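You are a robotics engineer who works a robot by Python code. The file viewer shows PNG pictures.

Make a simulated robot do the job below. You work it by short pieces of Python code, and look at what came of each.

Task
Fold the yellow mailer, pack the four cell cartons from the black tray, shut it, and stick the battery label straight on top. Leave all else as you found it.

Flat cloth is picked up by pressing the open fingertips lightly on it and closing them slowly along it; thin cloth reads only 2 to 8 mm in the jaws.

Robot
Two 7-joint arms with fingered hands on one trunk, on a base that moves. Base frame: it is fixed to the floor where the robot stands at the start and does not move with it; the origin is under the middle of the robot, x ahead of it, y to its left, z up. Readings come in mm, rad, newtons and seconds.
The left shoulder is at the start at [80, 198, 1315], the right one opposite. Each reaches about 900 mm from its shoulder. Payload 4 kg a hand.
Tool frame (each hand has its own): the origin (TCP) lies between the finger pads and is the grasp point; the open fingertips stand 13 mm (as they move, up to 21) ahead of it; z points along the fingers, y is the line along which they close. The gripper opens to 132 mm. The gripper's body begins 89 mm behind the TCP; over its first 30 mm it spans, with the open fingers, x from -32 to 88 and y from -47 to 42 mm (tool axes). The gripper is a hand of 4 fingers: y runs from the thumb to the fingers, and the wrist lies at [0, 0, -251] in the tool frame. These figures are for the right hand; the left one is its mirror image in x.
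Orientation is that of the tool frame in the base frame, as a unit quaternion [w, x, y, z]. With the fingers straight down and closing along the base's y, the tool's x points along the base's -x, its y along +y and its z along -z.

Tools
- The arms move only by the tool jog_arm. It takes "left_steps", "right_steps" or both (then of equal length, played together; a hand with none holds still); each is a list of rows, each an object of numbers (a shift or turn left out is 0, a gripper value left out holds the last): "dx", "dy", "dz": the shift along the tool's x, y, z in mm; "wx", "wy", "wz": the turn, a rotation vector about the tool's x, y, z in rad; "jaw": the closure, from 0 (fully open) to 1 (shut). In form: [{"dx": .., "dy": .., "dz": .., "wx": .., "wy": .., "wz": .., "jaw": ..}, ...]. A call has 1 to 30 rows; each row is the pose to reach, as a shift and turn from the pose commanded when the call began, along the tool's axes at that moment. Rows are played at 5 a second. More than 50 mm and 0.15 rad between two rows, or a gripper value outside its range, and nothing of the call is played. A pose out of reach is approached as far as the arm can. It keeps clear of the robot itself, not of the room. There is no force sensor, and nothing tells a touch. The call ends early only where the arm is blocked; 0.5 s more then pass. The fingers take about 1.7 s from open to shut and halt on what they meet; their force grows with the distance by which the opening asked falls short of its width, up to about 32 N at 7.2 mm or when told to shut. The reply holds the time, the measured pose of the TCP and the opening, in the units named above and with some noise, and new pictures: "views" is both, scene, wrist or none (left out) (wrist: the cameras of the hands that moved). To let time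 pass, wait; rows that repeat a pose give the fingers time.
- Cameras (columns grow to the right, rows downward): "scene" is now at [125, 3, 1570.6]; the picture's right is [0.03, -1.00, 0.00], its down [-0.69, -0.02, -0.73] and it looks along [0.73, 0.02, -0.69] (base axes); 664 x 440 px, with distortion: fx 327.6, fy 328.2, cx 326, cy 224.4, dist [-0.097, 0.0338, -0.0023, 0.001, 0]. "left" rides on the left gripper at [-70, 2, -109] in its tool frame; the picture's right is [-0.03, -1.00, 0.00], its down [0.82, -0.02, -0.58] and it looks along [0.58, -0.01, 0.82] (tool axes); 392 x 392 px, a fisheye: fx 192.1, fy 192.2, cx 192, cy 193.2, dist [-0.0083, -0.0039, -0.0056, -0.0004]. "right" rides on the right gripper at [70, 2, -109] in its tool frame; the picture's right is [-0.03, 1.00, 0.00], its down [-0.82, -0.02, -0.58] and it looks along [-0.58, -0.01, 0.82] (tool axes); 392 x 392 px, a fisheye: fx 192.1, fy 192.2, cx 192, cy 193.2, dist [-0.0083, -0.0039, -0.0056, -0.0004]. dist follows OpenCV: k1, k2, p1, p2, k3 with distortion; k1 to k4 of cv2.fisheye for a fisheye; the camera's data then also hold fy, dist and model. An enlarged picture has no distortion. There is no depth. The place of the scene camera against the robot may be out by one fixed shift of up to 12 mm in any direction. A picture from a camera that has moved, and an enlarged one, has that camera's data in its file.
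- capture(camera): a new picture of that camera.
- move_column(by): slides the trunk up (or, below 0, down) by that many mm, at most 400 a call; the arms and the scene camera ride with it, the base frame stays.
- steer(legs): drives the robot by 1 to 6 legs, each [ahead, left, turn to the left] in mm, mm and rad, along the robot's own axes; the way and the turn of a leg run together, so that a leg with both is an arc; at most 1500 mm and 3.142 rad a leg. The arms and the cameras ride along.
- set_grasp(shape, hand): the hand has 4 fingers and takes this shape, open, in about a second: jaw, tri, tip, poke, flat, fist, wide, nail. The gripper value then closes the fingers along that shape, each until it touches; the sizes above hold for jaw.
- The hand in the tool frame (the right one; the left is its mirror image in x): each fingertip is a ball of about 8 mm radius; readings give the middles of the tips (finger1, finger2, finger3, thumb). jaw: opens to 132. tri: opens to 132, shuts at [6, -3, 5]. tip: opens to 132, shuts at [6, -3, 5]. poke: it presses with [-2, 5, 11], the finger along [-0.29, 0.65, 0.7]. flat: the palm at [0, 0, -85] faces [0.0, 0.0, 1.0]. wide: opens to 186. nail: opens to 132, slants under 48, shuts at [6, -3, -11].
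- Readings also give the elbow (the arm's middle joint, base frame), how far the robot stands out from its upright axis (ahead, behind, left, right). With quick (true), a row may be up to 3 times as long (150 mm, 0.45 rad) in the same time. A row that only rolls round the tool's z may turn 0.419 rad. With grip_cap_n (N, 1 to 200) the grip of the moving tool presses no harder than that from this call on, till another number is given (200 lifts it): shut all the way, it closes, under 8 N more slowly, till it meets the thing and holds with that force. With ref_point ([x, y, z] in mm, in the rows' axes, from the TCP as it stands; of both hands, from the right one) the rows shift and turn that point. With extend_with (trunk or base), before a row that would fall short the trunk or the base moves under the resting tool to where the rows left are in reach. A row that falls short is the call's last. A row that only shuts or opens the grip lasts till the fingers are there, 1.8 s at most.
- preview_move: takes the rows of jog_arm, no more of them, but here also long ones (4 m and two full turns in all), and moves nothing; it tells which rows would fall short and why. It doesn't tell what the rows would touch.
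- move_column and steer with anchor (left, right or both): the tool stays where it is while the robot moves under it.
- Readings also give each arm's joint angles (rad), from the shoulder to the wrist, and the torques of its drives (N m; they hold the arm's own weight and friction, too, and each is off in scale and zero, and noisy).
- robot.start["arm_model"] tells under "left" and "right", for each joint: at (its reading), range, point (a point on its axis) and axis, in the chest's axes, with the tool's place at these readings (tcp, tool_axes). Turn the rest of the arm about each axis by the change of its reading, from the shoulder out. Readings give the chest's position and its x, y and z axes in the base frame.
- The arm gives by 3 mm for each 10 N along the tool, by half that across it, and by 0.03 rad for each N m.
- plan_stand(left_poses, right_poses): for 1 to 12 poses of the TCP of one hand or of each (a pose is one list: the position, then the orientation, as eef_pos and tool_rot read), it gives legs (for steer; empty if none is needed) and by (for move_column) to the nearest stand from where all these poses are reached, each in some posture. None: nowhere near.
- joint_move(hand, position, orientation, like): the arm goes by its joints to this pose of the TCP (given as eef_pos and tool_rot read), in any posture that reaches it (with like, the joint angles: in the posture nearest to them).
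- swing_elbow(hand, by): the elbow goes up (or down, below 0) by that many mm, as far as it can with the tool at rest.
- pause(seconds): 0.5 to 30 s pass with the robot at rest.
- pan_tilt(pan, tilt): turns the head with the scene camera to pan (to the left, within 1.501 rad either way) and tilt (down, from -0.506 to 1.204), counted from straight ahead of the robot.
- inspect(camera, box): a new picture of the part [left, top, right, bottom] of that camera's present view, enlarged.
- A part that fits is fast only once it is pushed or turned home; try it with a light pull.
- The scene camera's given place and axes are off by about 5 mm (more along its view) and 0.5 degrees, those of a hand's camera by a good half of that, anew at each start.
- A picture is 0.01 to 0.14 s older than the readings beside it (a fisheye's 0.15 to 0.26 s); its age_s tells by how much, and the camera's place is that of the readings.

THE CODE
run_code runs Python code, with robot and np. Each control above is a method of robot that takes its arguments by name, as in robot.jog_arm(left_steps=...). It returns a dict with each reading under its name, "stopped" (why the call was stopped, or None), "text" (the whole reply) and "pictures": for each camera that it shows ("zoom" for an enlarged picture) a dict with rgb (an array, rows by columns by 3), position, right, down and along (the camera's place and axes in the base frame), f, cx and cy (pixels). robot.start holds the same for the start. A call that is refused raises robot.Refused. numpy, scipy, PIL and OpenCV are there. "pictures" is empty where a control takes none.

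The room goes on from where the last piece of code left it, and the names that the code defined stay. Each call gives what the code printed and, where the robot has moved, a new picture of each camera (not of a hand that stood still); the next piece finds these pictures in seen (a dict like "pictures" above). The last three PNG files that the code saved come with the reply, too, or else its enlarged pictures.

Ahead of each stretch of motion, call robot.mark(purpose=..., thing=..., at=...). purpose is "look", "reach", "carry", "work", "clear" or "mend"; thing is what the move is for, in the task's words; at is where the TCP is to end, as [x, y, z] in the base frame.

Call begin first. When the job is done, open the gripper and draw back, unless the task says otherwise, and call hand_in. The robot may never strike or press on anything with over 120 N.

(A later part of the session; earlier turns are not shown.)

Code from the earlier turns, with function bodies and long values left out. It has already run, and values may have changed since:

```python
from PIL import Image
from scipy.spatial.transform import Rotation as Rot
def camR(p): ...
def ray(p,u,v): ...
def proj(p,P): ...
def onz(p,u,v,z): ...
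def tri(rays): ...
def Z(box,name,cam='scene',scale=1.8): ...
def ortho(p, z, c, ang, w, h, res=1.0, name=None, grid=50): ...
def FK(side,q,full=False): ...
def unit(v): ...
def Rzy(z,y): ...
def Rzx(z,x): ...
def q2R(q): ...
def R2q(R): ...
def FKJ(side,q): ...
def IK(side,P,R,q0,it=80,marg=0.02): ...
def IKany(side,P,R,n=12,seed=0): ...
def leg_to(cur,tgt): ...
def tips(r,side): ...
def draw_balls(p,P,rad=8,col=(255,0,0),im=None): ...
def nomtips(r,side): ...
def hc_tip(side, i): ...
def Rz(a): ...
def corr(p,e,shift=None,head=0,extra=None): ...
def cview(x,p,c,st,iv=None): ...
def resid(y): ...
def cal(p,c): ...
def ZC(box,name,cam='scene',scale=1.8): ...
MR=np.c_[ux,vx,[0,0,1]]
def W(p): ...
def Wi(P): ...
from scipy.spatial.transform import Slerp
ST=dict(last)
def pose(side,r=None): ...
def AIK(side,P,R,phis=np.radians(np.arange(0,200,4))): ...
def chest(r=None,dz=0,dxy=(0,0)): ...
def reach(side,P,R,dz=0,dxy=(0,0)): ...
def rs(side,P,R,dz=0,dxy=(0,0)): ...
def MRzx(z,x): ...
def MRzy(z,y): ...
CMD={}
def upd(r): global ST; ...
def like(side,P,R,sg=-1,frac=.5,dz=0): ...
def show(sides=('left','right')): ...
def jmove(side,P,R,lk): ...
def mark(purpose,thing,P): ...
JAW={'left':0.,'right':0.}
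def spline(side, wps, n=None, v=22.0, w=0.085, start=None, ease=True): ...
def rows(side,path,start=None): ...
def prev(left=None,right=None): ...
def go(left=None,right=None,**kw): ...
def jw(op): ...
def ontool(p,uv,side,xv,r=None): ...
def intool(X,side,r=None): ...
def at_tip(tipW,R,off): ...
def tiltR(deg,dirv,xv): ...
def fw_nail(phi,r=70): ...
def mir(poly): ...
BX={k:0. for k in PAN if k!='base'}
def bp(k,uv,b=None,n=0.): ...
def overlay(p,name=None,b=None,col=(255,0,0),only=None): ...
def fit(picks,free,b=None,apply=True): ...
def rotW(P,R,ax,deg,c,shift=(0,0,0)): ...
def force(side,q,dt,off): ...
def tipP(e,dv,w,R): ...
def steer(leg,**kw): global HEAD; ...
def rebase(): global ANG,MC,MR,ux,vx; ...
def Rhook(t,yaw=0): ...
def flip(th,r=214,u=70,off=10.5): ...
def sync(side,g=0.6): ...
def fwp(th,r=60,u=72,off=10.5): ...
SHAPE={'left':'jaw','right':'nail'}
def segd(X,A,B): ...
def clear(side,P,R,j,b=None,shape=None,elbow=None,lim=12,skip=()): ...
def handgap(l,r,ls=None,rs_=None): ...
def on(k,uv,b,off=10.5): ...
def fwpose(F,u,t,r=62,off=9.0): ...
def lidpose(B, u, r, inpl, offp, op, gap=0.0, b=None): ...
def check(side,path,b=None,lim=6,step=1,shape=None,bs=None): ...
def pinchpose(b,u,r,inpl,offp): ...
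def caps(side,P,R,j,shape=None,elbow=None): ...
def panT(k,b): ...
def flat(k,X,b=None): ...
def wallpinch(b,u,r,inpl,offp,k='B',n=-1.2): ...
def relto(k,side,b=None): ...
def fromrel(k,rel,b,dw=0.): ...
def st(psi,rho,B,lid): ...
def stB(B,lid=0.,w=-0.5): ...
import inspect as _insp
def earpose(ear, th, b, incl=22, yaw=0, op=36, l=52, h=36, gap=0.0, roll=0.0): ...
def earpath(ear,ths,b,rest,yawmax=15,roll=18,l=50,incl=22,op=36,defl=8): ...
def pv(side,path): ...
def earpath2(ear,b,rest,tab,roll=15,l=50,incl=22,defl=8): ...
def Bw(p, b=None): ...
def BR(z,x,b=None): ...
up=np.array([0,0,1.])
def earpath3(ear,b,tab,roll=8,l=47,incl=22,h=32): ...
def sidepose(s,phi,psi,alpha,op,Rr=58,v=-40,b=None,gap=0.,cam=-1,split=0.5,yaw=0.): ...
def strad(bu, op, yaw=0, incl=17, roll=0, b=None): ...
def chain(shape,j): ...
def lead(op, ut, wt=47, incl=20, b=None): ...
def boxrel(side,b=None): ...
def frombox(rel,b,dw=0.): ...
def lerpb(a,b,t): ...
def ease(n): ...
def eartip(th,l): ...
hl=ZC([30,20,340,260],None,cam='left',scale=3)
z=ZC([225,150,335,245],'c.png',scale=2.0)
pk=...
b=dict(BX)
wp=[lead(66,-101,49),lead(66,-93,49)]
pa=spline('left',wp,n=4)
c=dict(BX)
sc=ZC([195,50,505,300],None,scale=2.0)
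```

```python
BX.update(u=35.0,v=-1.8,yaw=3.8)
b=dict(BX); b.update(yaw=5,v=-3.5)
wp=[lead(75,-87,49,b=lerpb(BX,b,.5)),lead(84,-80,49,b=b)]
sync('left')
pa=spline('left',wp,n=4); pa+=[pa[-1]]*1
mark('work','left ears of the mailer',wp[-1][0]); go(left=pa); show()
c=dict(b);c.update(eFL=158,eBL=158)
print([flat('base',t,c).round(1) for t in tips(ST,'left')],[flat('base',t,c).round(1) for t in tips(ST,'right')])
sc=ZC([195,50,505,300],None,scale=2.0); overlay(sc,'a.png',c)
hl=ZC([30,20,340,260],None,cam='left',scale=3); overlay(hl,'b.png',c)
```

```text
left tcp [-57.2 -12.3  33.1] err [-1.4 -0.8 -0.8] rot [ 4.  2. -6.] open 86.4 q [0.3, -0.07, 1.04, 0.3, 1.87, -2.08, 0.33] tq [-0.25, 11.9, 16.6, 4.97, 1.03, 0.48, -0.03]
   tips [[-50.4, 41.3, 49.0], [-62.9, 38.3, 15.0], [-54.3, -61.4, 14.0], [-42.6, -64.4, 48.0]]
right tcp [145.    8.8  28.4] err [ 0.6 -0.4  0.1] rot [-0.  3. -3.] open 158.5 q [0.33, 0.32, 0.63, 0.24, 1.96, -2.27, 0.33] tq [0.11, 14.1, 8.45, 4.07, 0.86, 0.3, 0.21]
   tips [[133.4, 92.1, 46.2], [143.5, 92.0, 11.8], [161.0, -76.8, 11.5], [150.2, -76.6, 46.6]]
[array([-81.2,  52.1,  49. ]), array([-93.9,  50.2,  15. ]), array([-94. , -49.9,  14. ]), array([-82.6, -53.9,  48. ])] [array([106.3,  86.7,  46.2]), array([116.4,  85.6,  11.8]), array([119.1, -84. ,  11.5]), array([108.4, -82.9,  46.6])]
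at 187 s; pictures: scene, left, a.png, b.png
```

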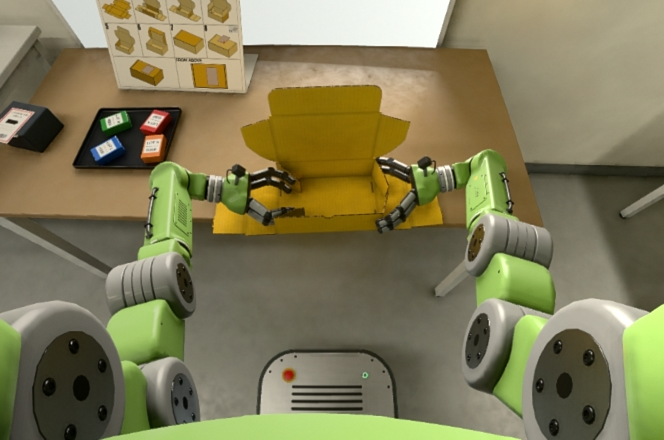

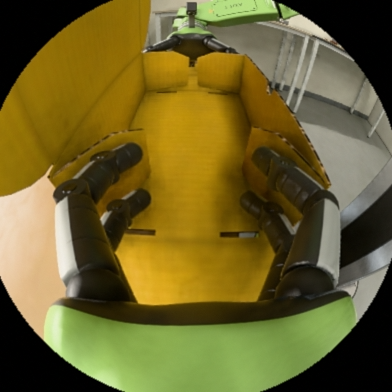

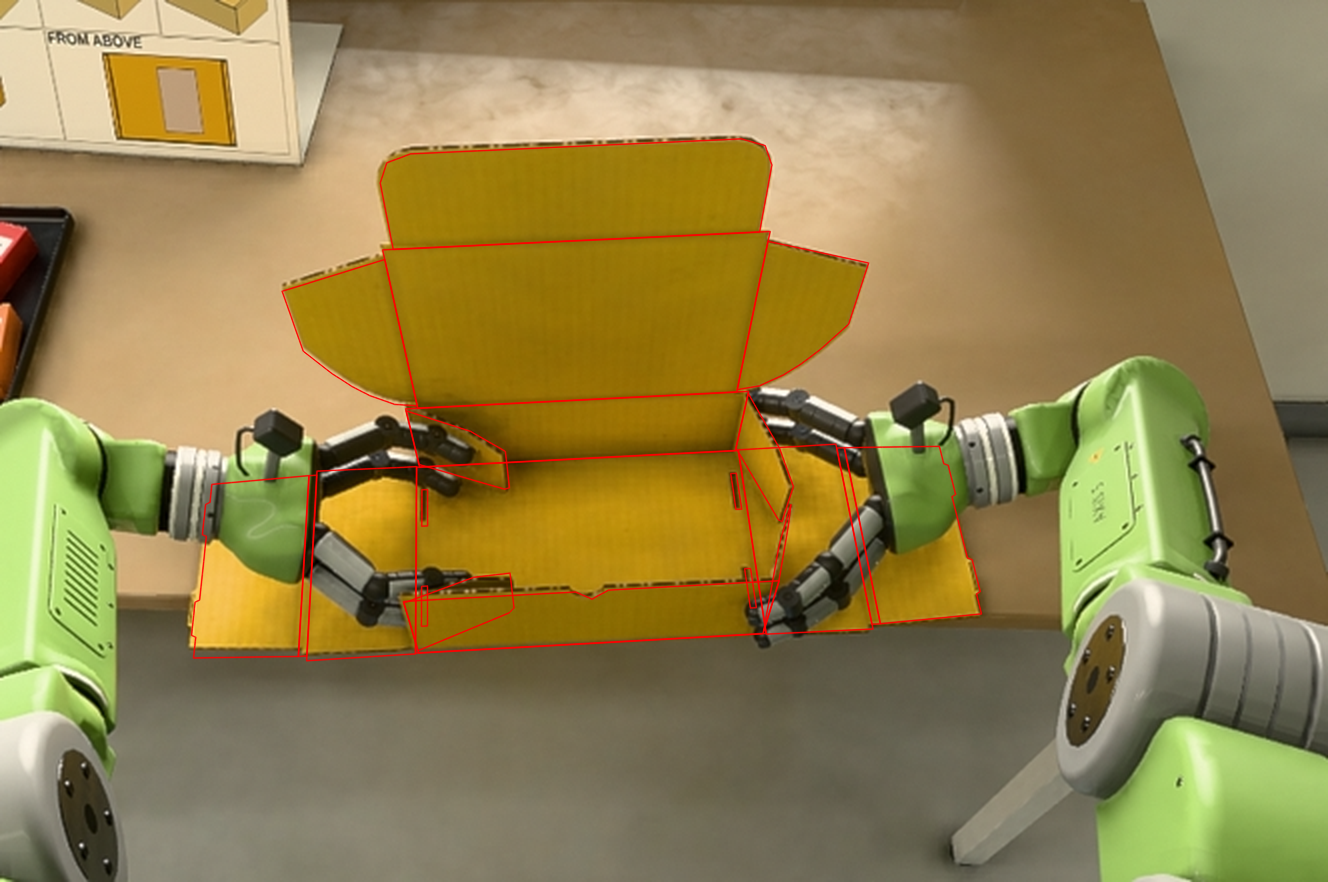

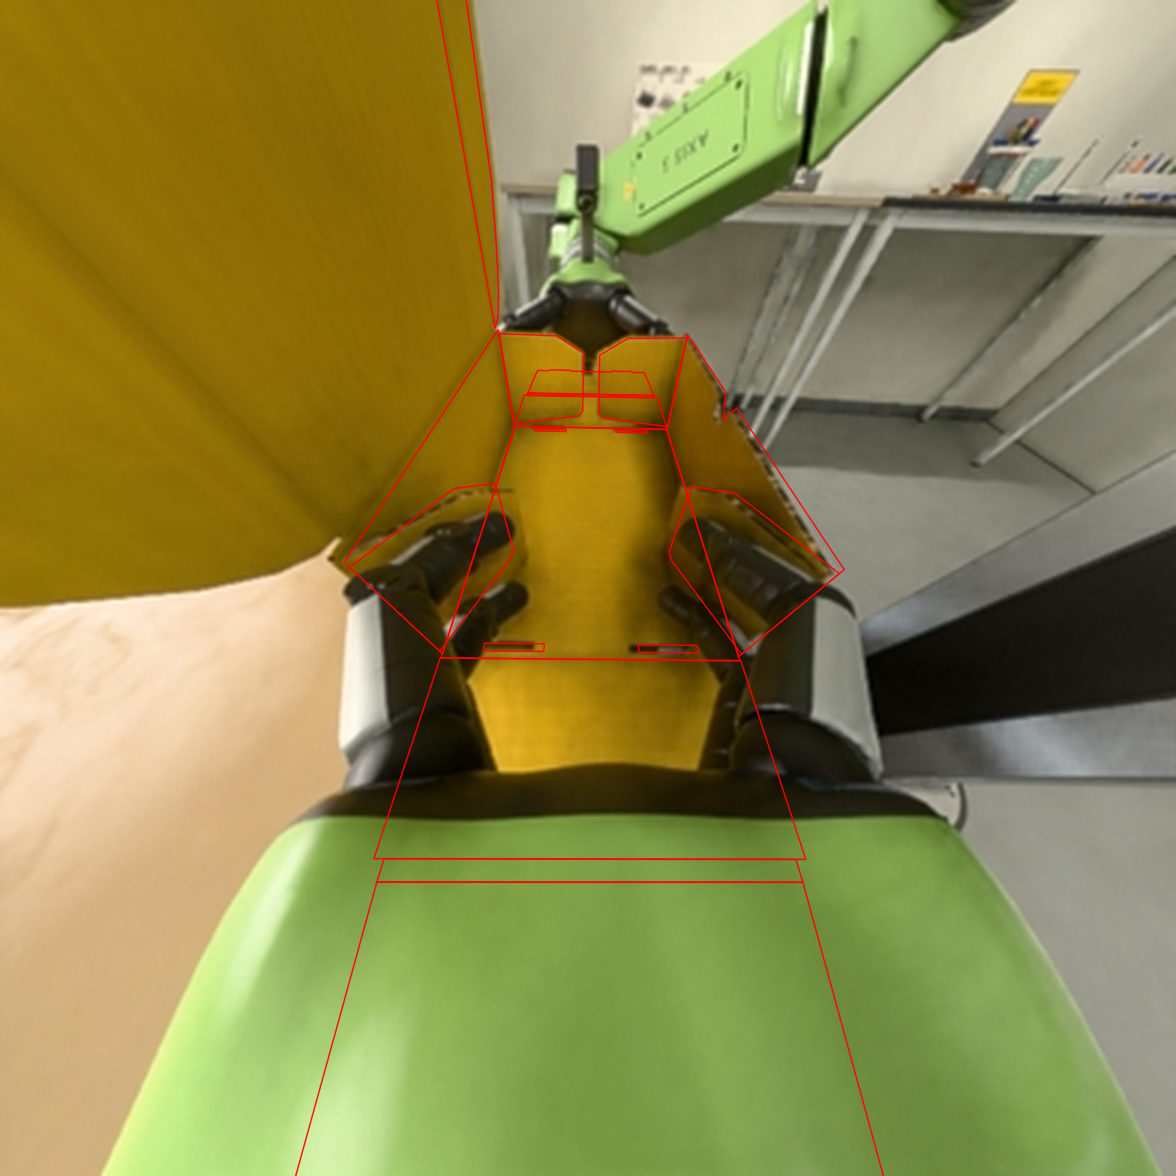

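```python
BX.update(u=34.6,v=-2.6,yaw=4.2,eFL=88,eBL=85)
def jo(side,op): return 1-op/(186 if SHAPE[side]=='wide' else 132)
src=_insp.getsource(sidepose).replace('jw(op)','jo(side,op)'); exec(src)
s0,c=sidepose(-1,0,0,14,40,v=-66,yaw=11,gap=7); print(flat('base',s0[0]).round(),clear('left',*s0,lim=25),rs('left',*s0[:2]))
w0=lead(84,-79,49); w0=(w0[0]+MR@np.array([0,2.5,0]),w0[1],JAW['left'])
wp=[lead(66,-90,49),lead(58,-112,49),lead(56,-140,50)]
Rh=Slerp([0,1],Rot.from_matrix([wp[-1][1],s0[1]]))
pa=[w0]+spline('left',wp,n=6,start=w0)
pa+=spline('left',[(Bw((-185,-15,50)),Rh(0.1).as_matrix(),jo('left',40)),(Bw((-230,-92,55)),Rh(0.65).as_matrix()),(Bw((-255,-124,-5)),s0[1]),(s0[0]+MR@np.array([6,-42,0.]),s0[1]),s0],v=25,w=0.12,start=pa[-1])
print(len(pa)); check('left',pa[6:],lim=8); print(pv('left',pa))
```

```text
[-264.  -68.  -62.] {'iL:tip+': 12, 'iL:mid+': 6, 'table:tip+': 10} none | n3 q1 0.8 q5 1.8..1.9 q6 -2.4..-2.3 q7 -1.6..-1.4
27
   left 0 {'eBL:tip+': 8}
   left 19 {'iL:mid+': 7}
   left 20 {'iL:mid+': 6}
every row is in reach
at 187 s; pictures: scene
```

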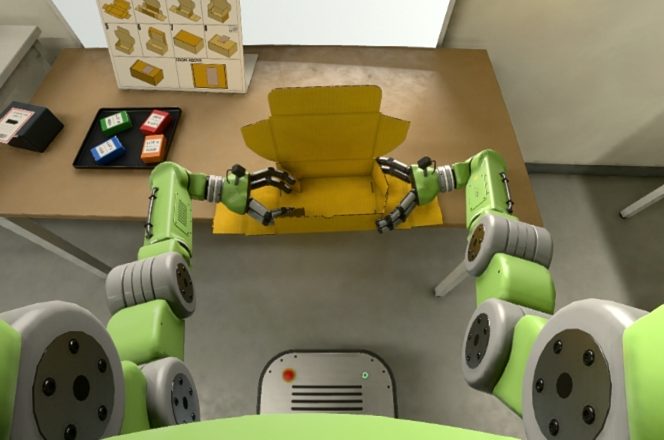

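```python
mark('clear','left ears of the mailer',pa[9][0]); go(left=pa[:10]); show()
print([flat('base',t).round(1) for t in tips(ST,'right')])
sc=ZC([195,50,505,300],None,scale=2.0); overlay(sc,'a.png')
```

```text
left tcp [-152.6  -34.7   51.7] err [-0.4  0.4  1.1] rot [1. 0. 3.] open 37.4 q [0.52, -0.02, 1.04, 0.3, 2.0, -2.4, 0.29] tq [-0.46, 12.66, 17.72, 5.15, 0.86, 0.64, -0.08]
   tips [[-141.8, -11.3, 71.6], [-155.8, -4.3, 38.3], [-153.4, -57.1, 28.5], [-140.2, -63.9, 61.4]]
right tcp [144.5   9.   28.3] err [ 0.1 -0.2  0. ] rot [-1.  3. -5.] open 158.7 q [0.33, 0.31, 0.63, 0.24, 1.96, -2.27, 0.33] tq [0.57, 14.06, 8.83, 4.16, 0.77, 0.15, 0.17]
   tips [[133.0, 92.3, 46.1], [143.2, 92.1, 11.6], [158.6, -74.4, 11.6], [149.6, -76.5, 46.6]]
[array([105.1,  87.4,  46.1]), array([115.2,  86.5,  11.6]), array([118.4, -80.7,  11.6]), array([109.3, -82.1,  46.6])]
at 190 s; pictures: scene, left, a.png
```

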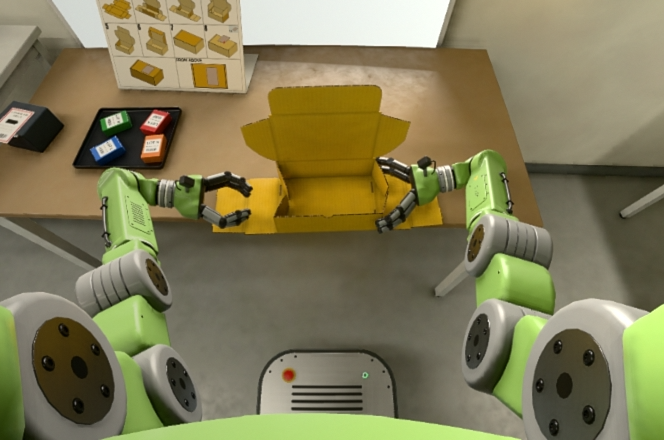

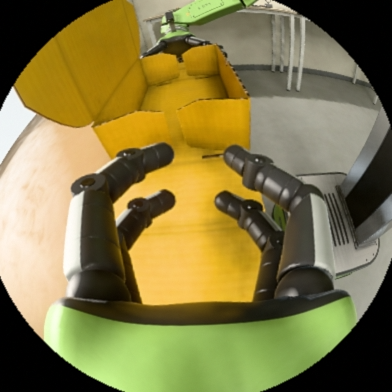

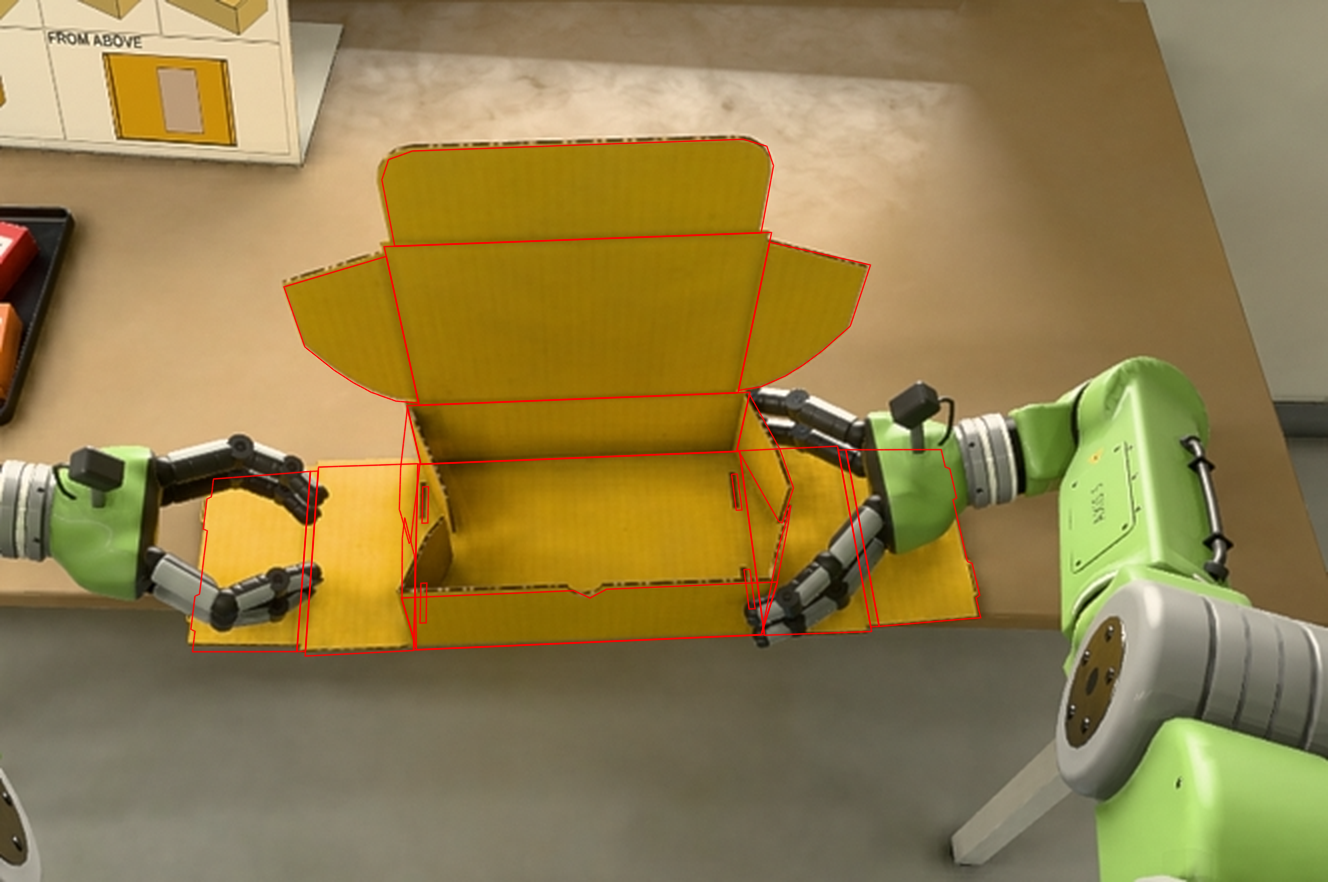

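```python
BX.update(u=34.0,v=-1.2,yaw=3.5,eFL=110,eBL=110)
Pr,Rr_=CMD['right']; Q=Rot.from_rotvec(up*np.radians(3)).as_matrix()
pr=[(Pr,Rr_,JAW['right'])]+spline('right',[(Pr,Q@Rr_)],n=3)
mark('carry','the mailer',Pr); go(right=pr,grip_cap_n=18); show(['right'])
c=dict(BX); c.update(yaw=6.5,v=-7)
sc=ZC([195,50,505,300],None,scale=2.0); overlay(sc,'a.png',c)
print([flat('base',t,c).round(1) for t in tips(ST,'right')])
```

```text
right tcp [143.9   9.2  28.7] err [-0.5 -0.1  0.4] rot [ 1. -1. -3.] open 157.4 q [0.32, 0.4, 0.53, 0.25, 1.97, -2.32, 0.34] tq [0.32, 14.92, 8.63, 3.66, 0.82, 0.09, 0.03]
   tips [[127.6, 89.2, 45.8], [138.0, 90.6, 11.1], [163.8, -73.1, 12.2], [152.5, -76.0, 45.8]]
[array([103.9,  85. ,  45.8]), array([114.4,  85.2,  11.1]), array([121.5, -80.4,  12.2]), array([109.9, -82. ,  45.8])]
at 191 s; pictures: scene, right, a.png
```

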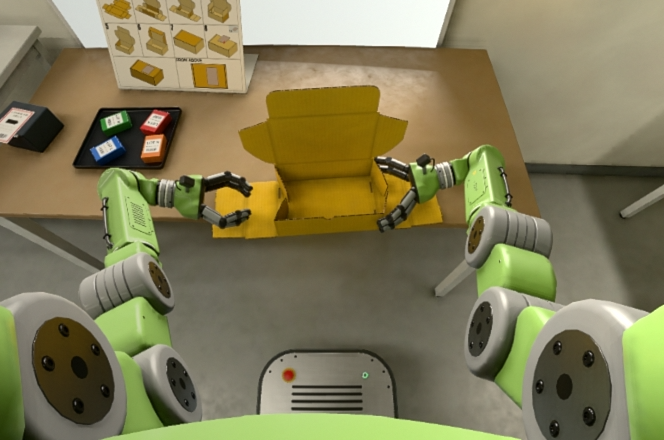

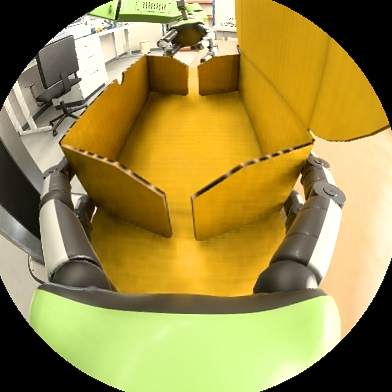

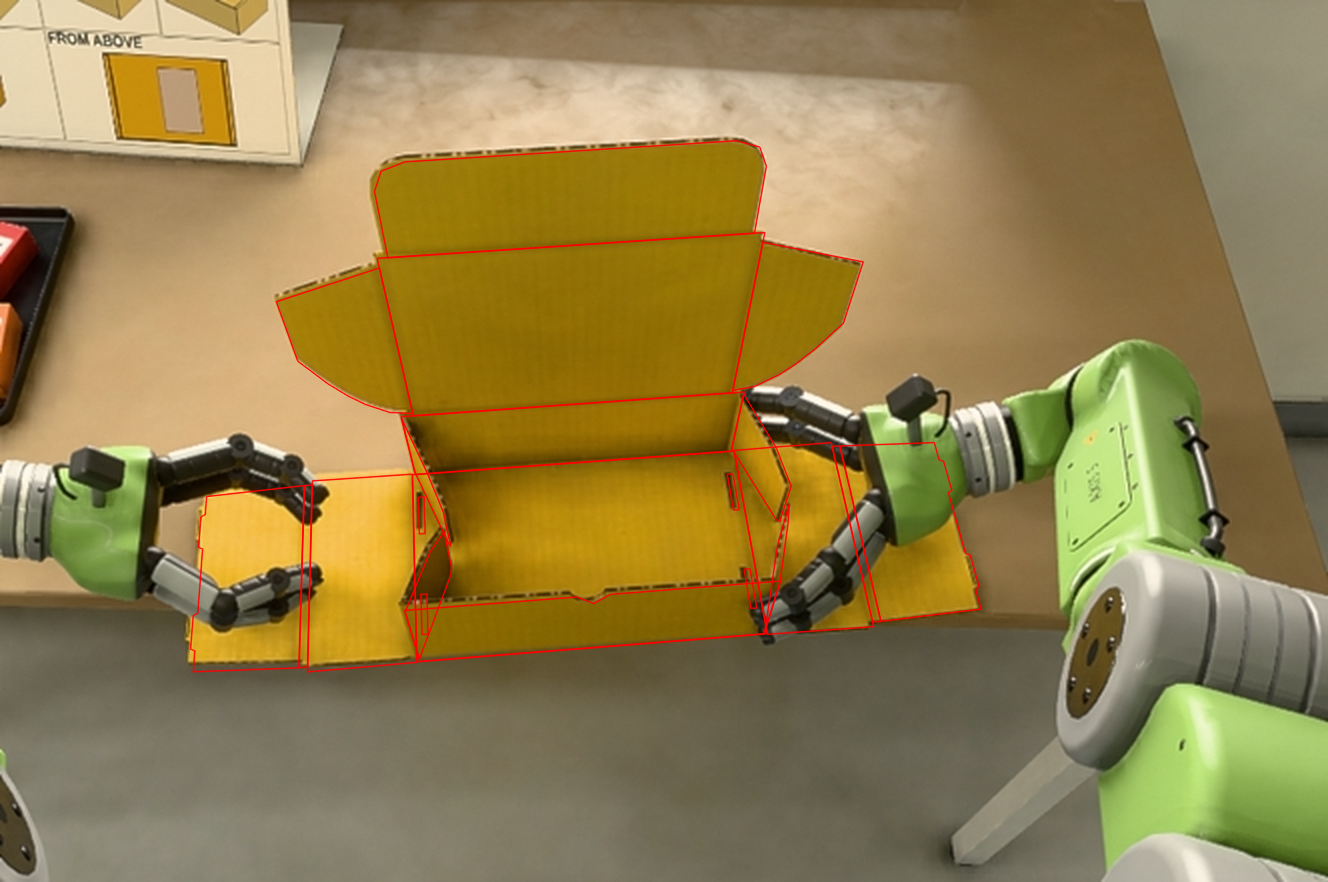

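```python
fit([(sc,'iL',(-271.7,-70.7),np.array([189,662])),(sc,'oL',(-194.5,-77.6),np.array([306,666])),(sc,'iR',(271.7,-70.7),np.array([978,611])),(sc,'base',(114.4,56),np.array([731,474])),(sc,'base',(-114.4,25),np.array([420,528]))],['u','v','yaw'])
s0,c=sidepose(-1,0,0,14,40,v=-60,yaw=8,gap=7); print(flat('base',s0[0]).round(),clear('left',*s0,lim=25))
Rh=Slerp([0,1],Rot.from_matrix([CMD['left'][1],s0[1]]))
pa=spline('left',[(Bw((-230,-92,57)),Rh(0.62).as_matrix(),jo('left',40)),(Bw((-255,-124,-5)),s0[1]),(s0[0]+MR@np.array([7,-46,0.]),s0[1]),s0],v=25,w=0.12)
print(len(pa)); check('left',pa,lim=8); print(pv('left',pa))
mark('reach','left side wall of the mailer',s0[0]); go(left=pa); show()
sc=ZC([175,50,505,320],None,scale=2.0); overlay(sc,'a.png')
```

```text
{'u': 32.9, 'v': -5.0, 'yaw': 5.6} res [2, 1, -2, -1, 1, 0, -1, -1, 1, 0]
[-264.  -62.  -63.] {'iL:tip+': 13, 'iL:mid+': 6, 'table:tip+': 13}
18
   left 16 {'iL:mid+': 7}
   left 17 {'iL:mid+': 6}
every row is in reach
left tcp [-224.8  -92.3  -61.9] err [-0.9 -0.2  0.7] rot [ 5. -1.  2.] open 38.0 q [0.79, 0.4, 0.2, 0.36, 1.92, -2.39, -1.44] tq [-0.08, 12.87, 12.12, 3.77, 0.6, 0.28, -0.02]
   tips [[-210.0, -107.4, -36.5], [-216.1, -72.9, -36.2], [-231.3, -75.0, -90.1], [-222.0, -110.4, -90.6]]
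right tcp [142.9   8.6  28.3] err [-1.6 -0.6  0. ] rot [ 0. -4.  1.] open 155.3 q [0.32, 0.39, 0.53, 0.28, 1.98, -2.33, 0.36] tq [0.41, 14.87, 8.87, 3.95, 0.82, 0.28, 0.13]
   tips [[125.7, 87.2, 45.4], [135.5, 88.3, 11.2], [160.9, -69.3, 11.2], [151.8, -75.5, 46.2]]
at 195 s; pictures: scene, left, a.png
```

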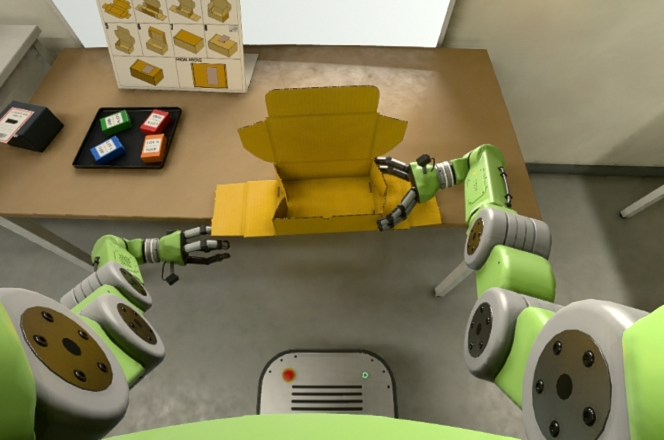

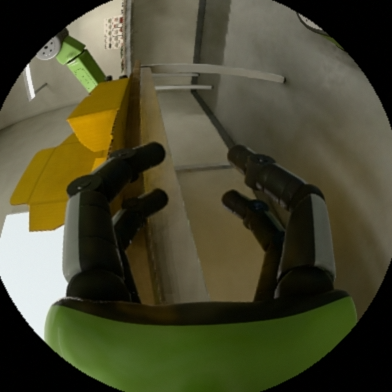

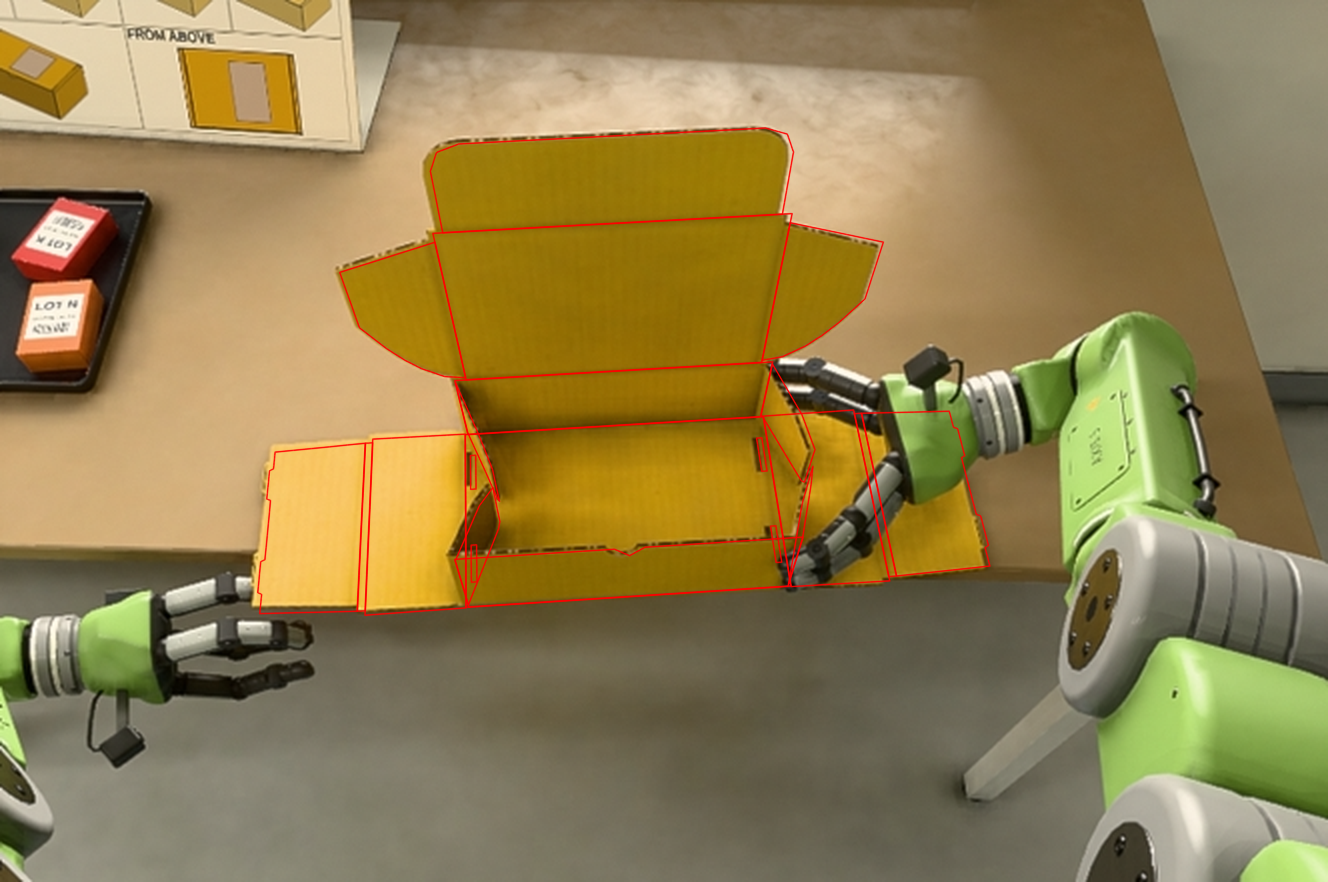

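```python
z=ZC([355,150,435,240],'b.png',scale=2.0)
hr=ZC([20,30,372,300],None,cam='right',scale=3.0)
b=fit([(sc,'iL',(-271.7,-70.7),np.array([252,605])),(sc,'oL',(-194.5,-77.6),np.array([359,610])),(sc,'iR',(271.7,-70.7),np.array([986,567])),(sc,'base',(114.4,56),np.array([755,438])),(sc,'base',(-114.4,25),np.array([469,485])),(sc,'F',(-118.3,-149),np.array([448,555])),(sc,'lid',(-110,299),np.array([427,231])),(sc,'lid',(110,299),np.array([786,213]))],['u','v','yaw','oL','F','B'],apply=False)
overlay(hr,'c.png',b); print([flat('base',t,b).round(1) for t in tips(ST,'right')])
```

```text
{'u': 29.4, 'v': -3.9, 'yaw': 5.1, 'oL': 2.3, 'F': 92.2, 'B': 91.6} res [0, 0, -1, 0, -2, 0, 0, -1, 0, 1, 0, 0, 1, 0, 1, 0]
[array([104. ,  82.1,  45.4]), array([113.9,  82.4,  11.2]), array([125. , -76.8,  11.2]), array([115.5, -82.2,  46.2])]
at 195 s; pictures: b.png, c.png
```

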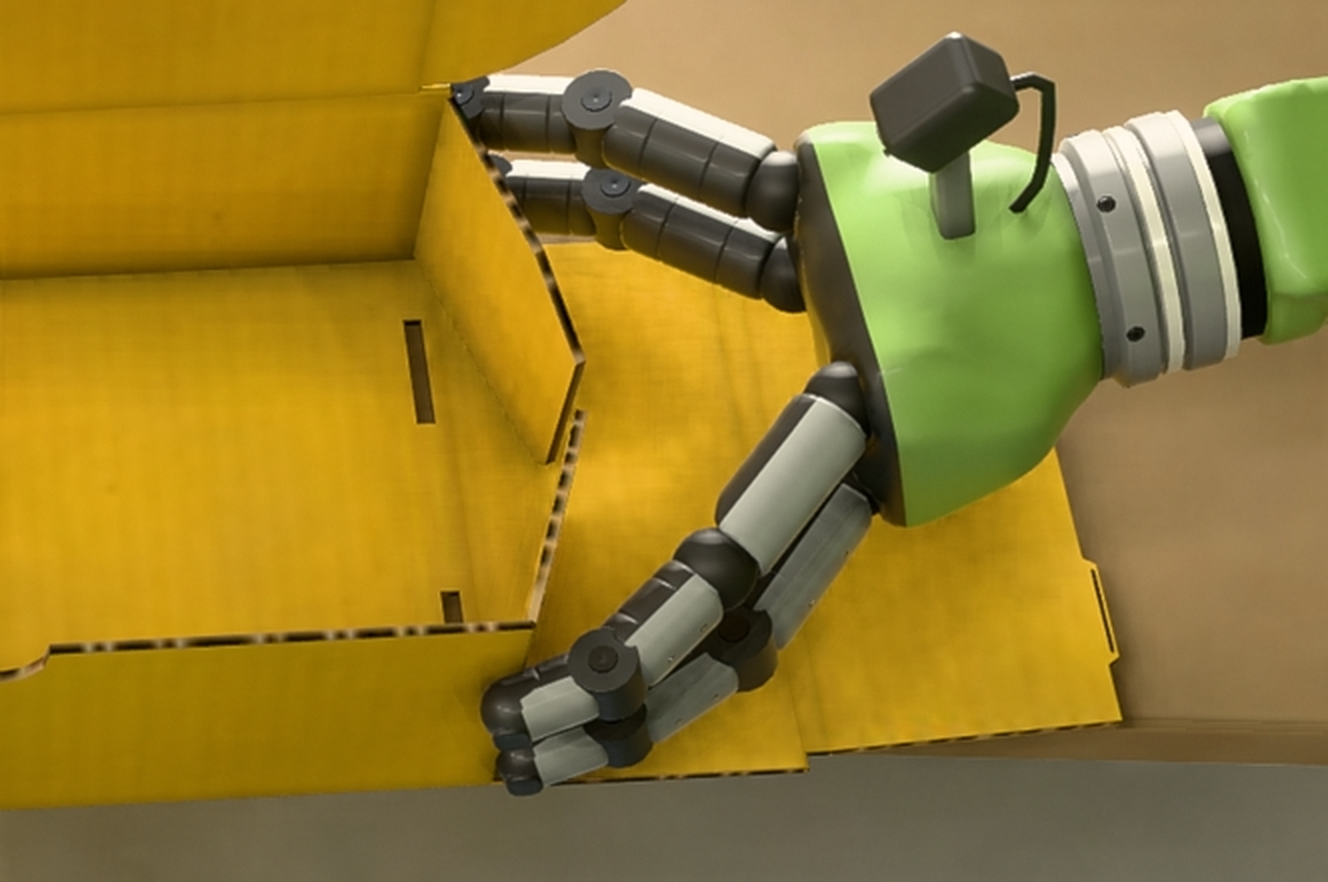

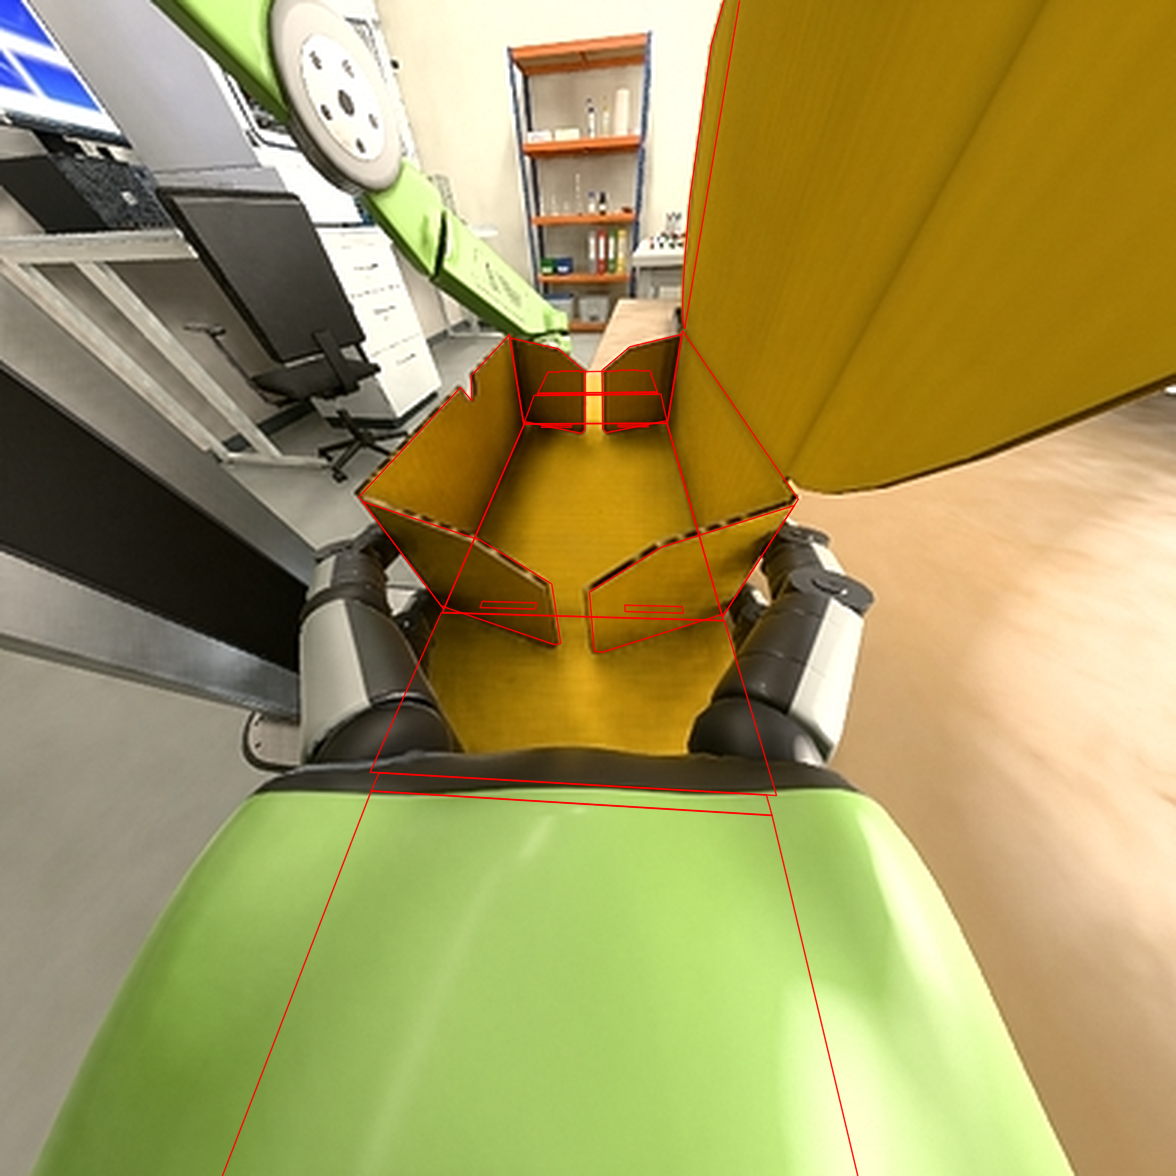

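```python
BX.update(u=29.4,v=-3.9,yaw=5.1,F=92.2,B=91.6)
wp=[];cs=[]
for phi,al,v,yaw in((3,15,-60,8),(14,18,-57,7),(28,23,-52,5)):
    p,c=sidepose(-1,phi,0,al,40,v=v,yaw=yaw); wp.append(p);cs.append(c); print(flat('base',p[0]).round(),clear('left',*p,b=c,lim=10))
wp=[(p[0],p[1],JAW['left']) for p in wp]
pa=spline('left',wp,v=15); print(len(pa))
mark('work','left side wall of the mailer',wp[-1][0]); go(left=pa); show()
sc=ZC([175,50,505,320],None,scale=2.0); overlay(sc,'a.png',cs[-1]); z=ZC([355,150,435,240],'b.png',scale=1.3)
```

```text
[-266.  -62.  -47.] {'iL:tip+': 5, 'iL:mid+': 0, 'table:tip+': 9}
[-268.  -59.  -16.] {'iL:tip+': 4, 'iL:mid+': 0, 'table:tip-': 10}
[-263.  -53.   19.] {'iL:tip+': 2, 'iL:mid+': 0, 'table:tip-': 4}
7
left tcp [-226.3  -80.5   19.7] err [ 1.2 -0.1  0.5] rot [ 0.  1. -2.] open 38.0 q [0.73, -0.02, 0.89, 0.45, 2.06, -2.61, -0.99] tq [-0.21, 12.68, 15.69, 4.79, 0.83, 0.61, -0.01]
   tips [[-208.8, -95.7, 43.1], [-212.5, -60.9, 42.9], [-236.1, -63.7, -7.9], [-229.2, -99.7, -8.3]]
right tcp [142.9   8.6  28.3] err [-1.6 -0.6  0. ] rot [-1. -2.  2.] open 153.2 q [0.32, 0.4, 0.52, 0.27, 1.98, -2.34, 0.36] tq [0.67, 15.13, 8.89, 4.07, 0.81, 0.26, 0.14]
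   tips [[126.9, 92.7, 45.7], [137.4, 94.6, 11.5], [162.3, -74.9, 11.2], [151.9, -76.9, 46.0]]
at 197 s; pictures: scene, left, a.png, b.png
```

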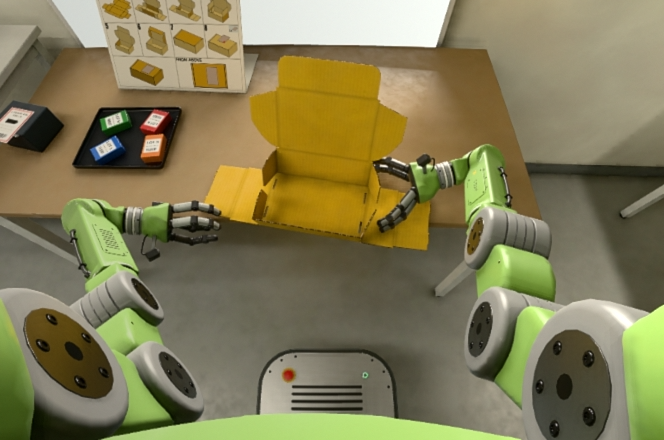

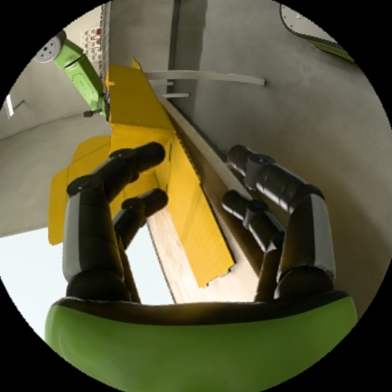

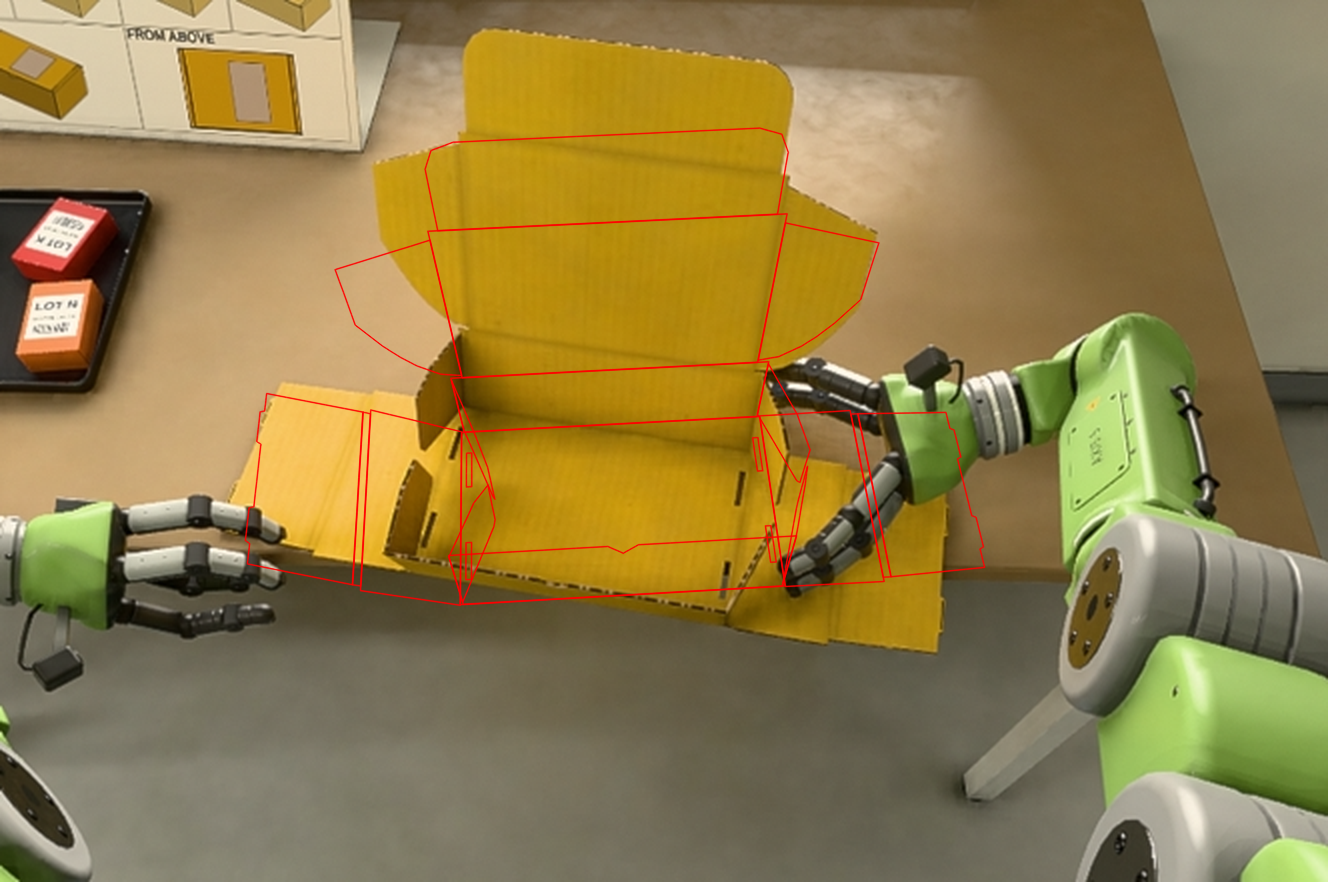

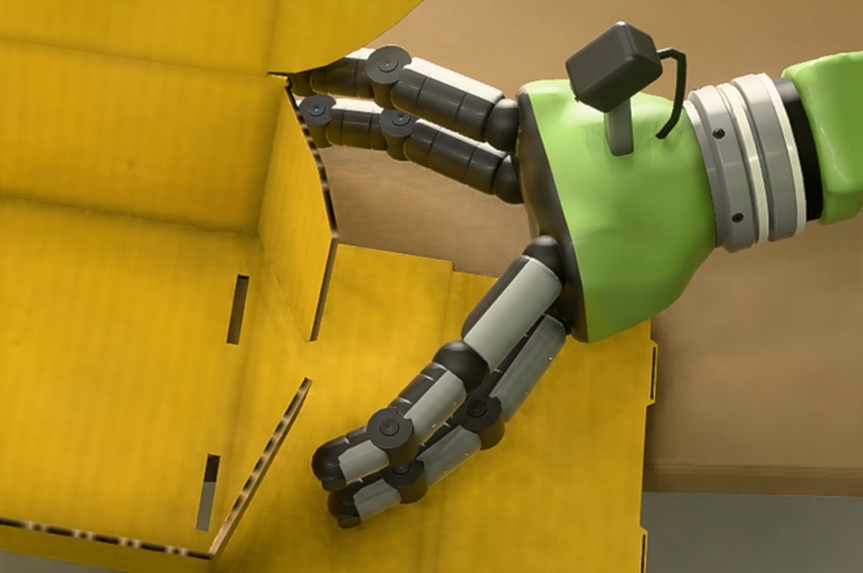

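```python
r=upd(robot.pause(seconds=0.5))
sc=ZC([175,40,485,290],None,scale=2.0); Image.fromarray(sc['rgb']).save('a.png')
hr=ZC([20,30,372,300],'b.png',cam='right',scale=3.0)
hl=ZC([40,40,300,310],'c.png',cam='left',scale=3.0); show()
```

```text
left tcp [-226.5  -80.4   19.6] err [1.1 0.1 0.4] rot [ 0. -1. -2.] open 38.0 q [0.73, -0.01, 0.89, 0.45, 2.06, -2.61, -0.99] tq [-0.19, 11.8, 15.97, 4.88, 0.73, 0.71, 0.0]
   tips [[-209.0, -95.6, 43.1], [-212.7, -60.8, 42.9], [-236.2, -63.6, -8.0], [-229.3, -99.5, -8.4]]
right tcp [142.8   8.7  28.3] err [-1.7 -0.5  0. ] rot [-1. -1. -1.] open 154.7 q [0.32, 0.4, 0.52, 0.27, 1.98, -2.34, 0.36] tq [0.87, 15.16, 8.71, 4.09, 0.84, 0.23, 0.12]
   tips [[127.1, 92.8, 45.7], [137.6, 94.6, 11.5], [161.9, -75.0, 11.3], [152.0, -76.1, 47.2]]
at 198 s; pictures: scene, a.png, b.png, c.png
```

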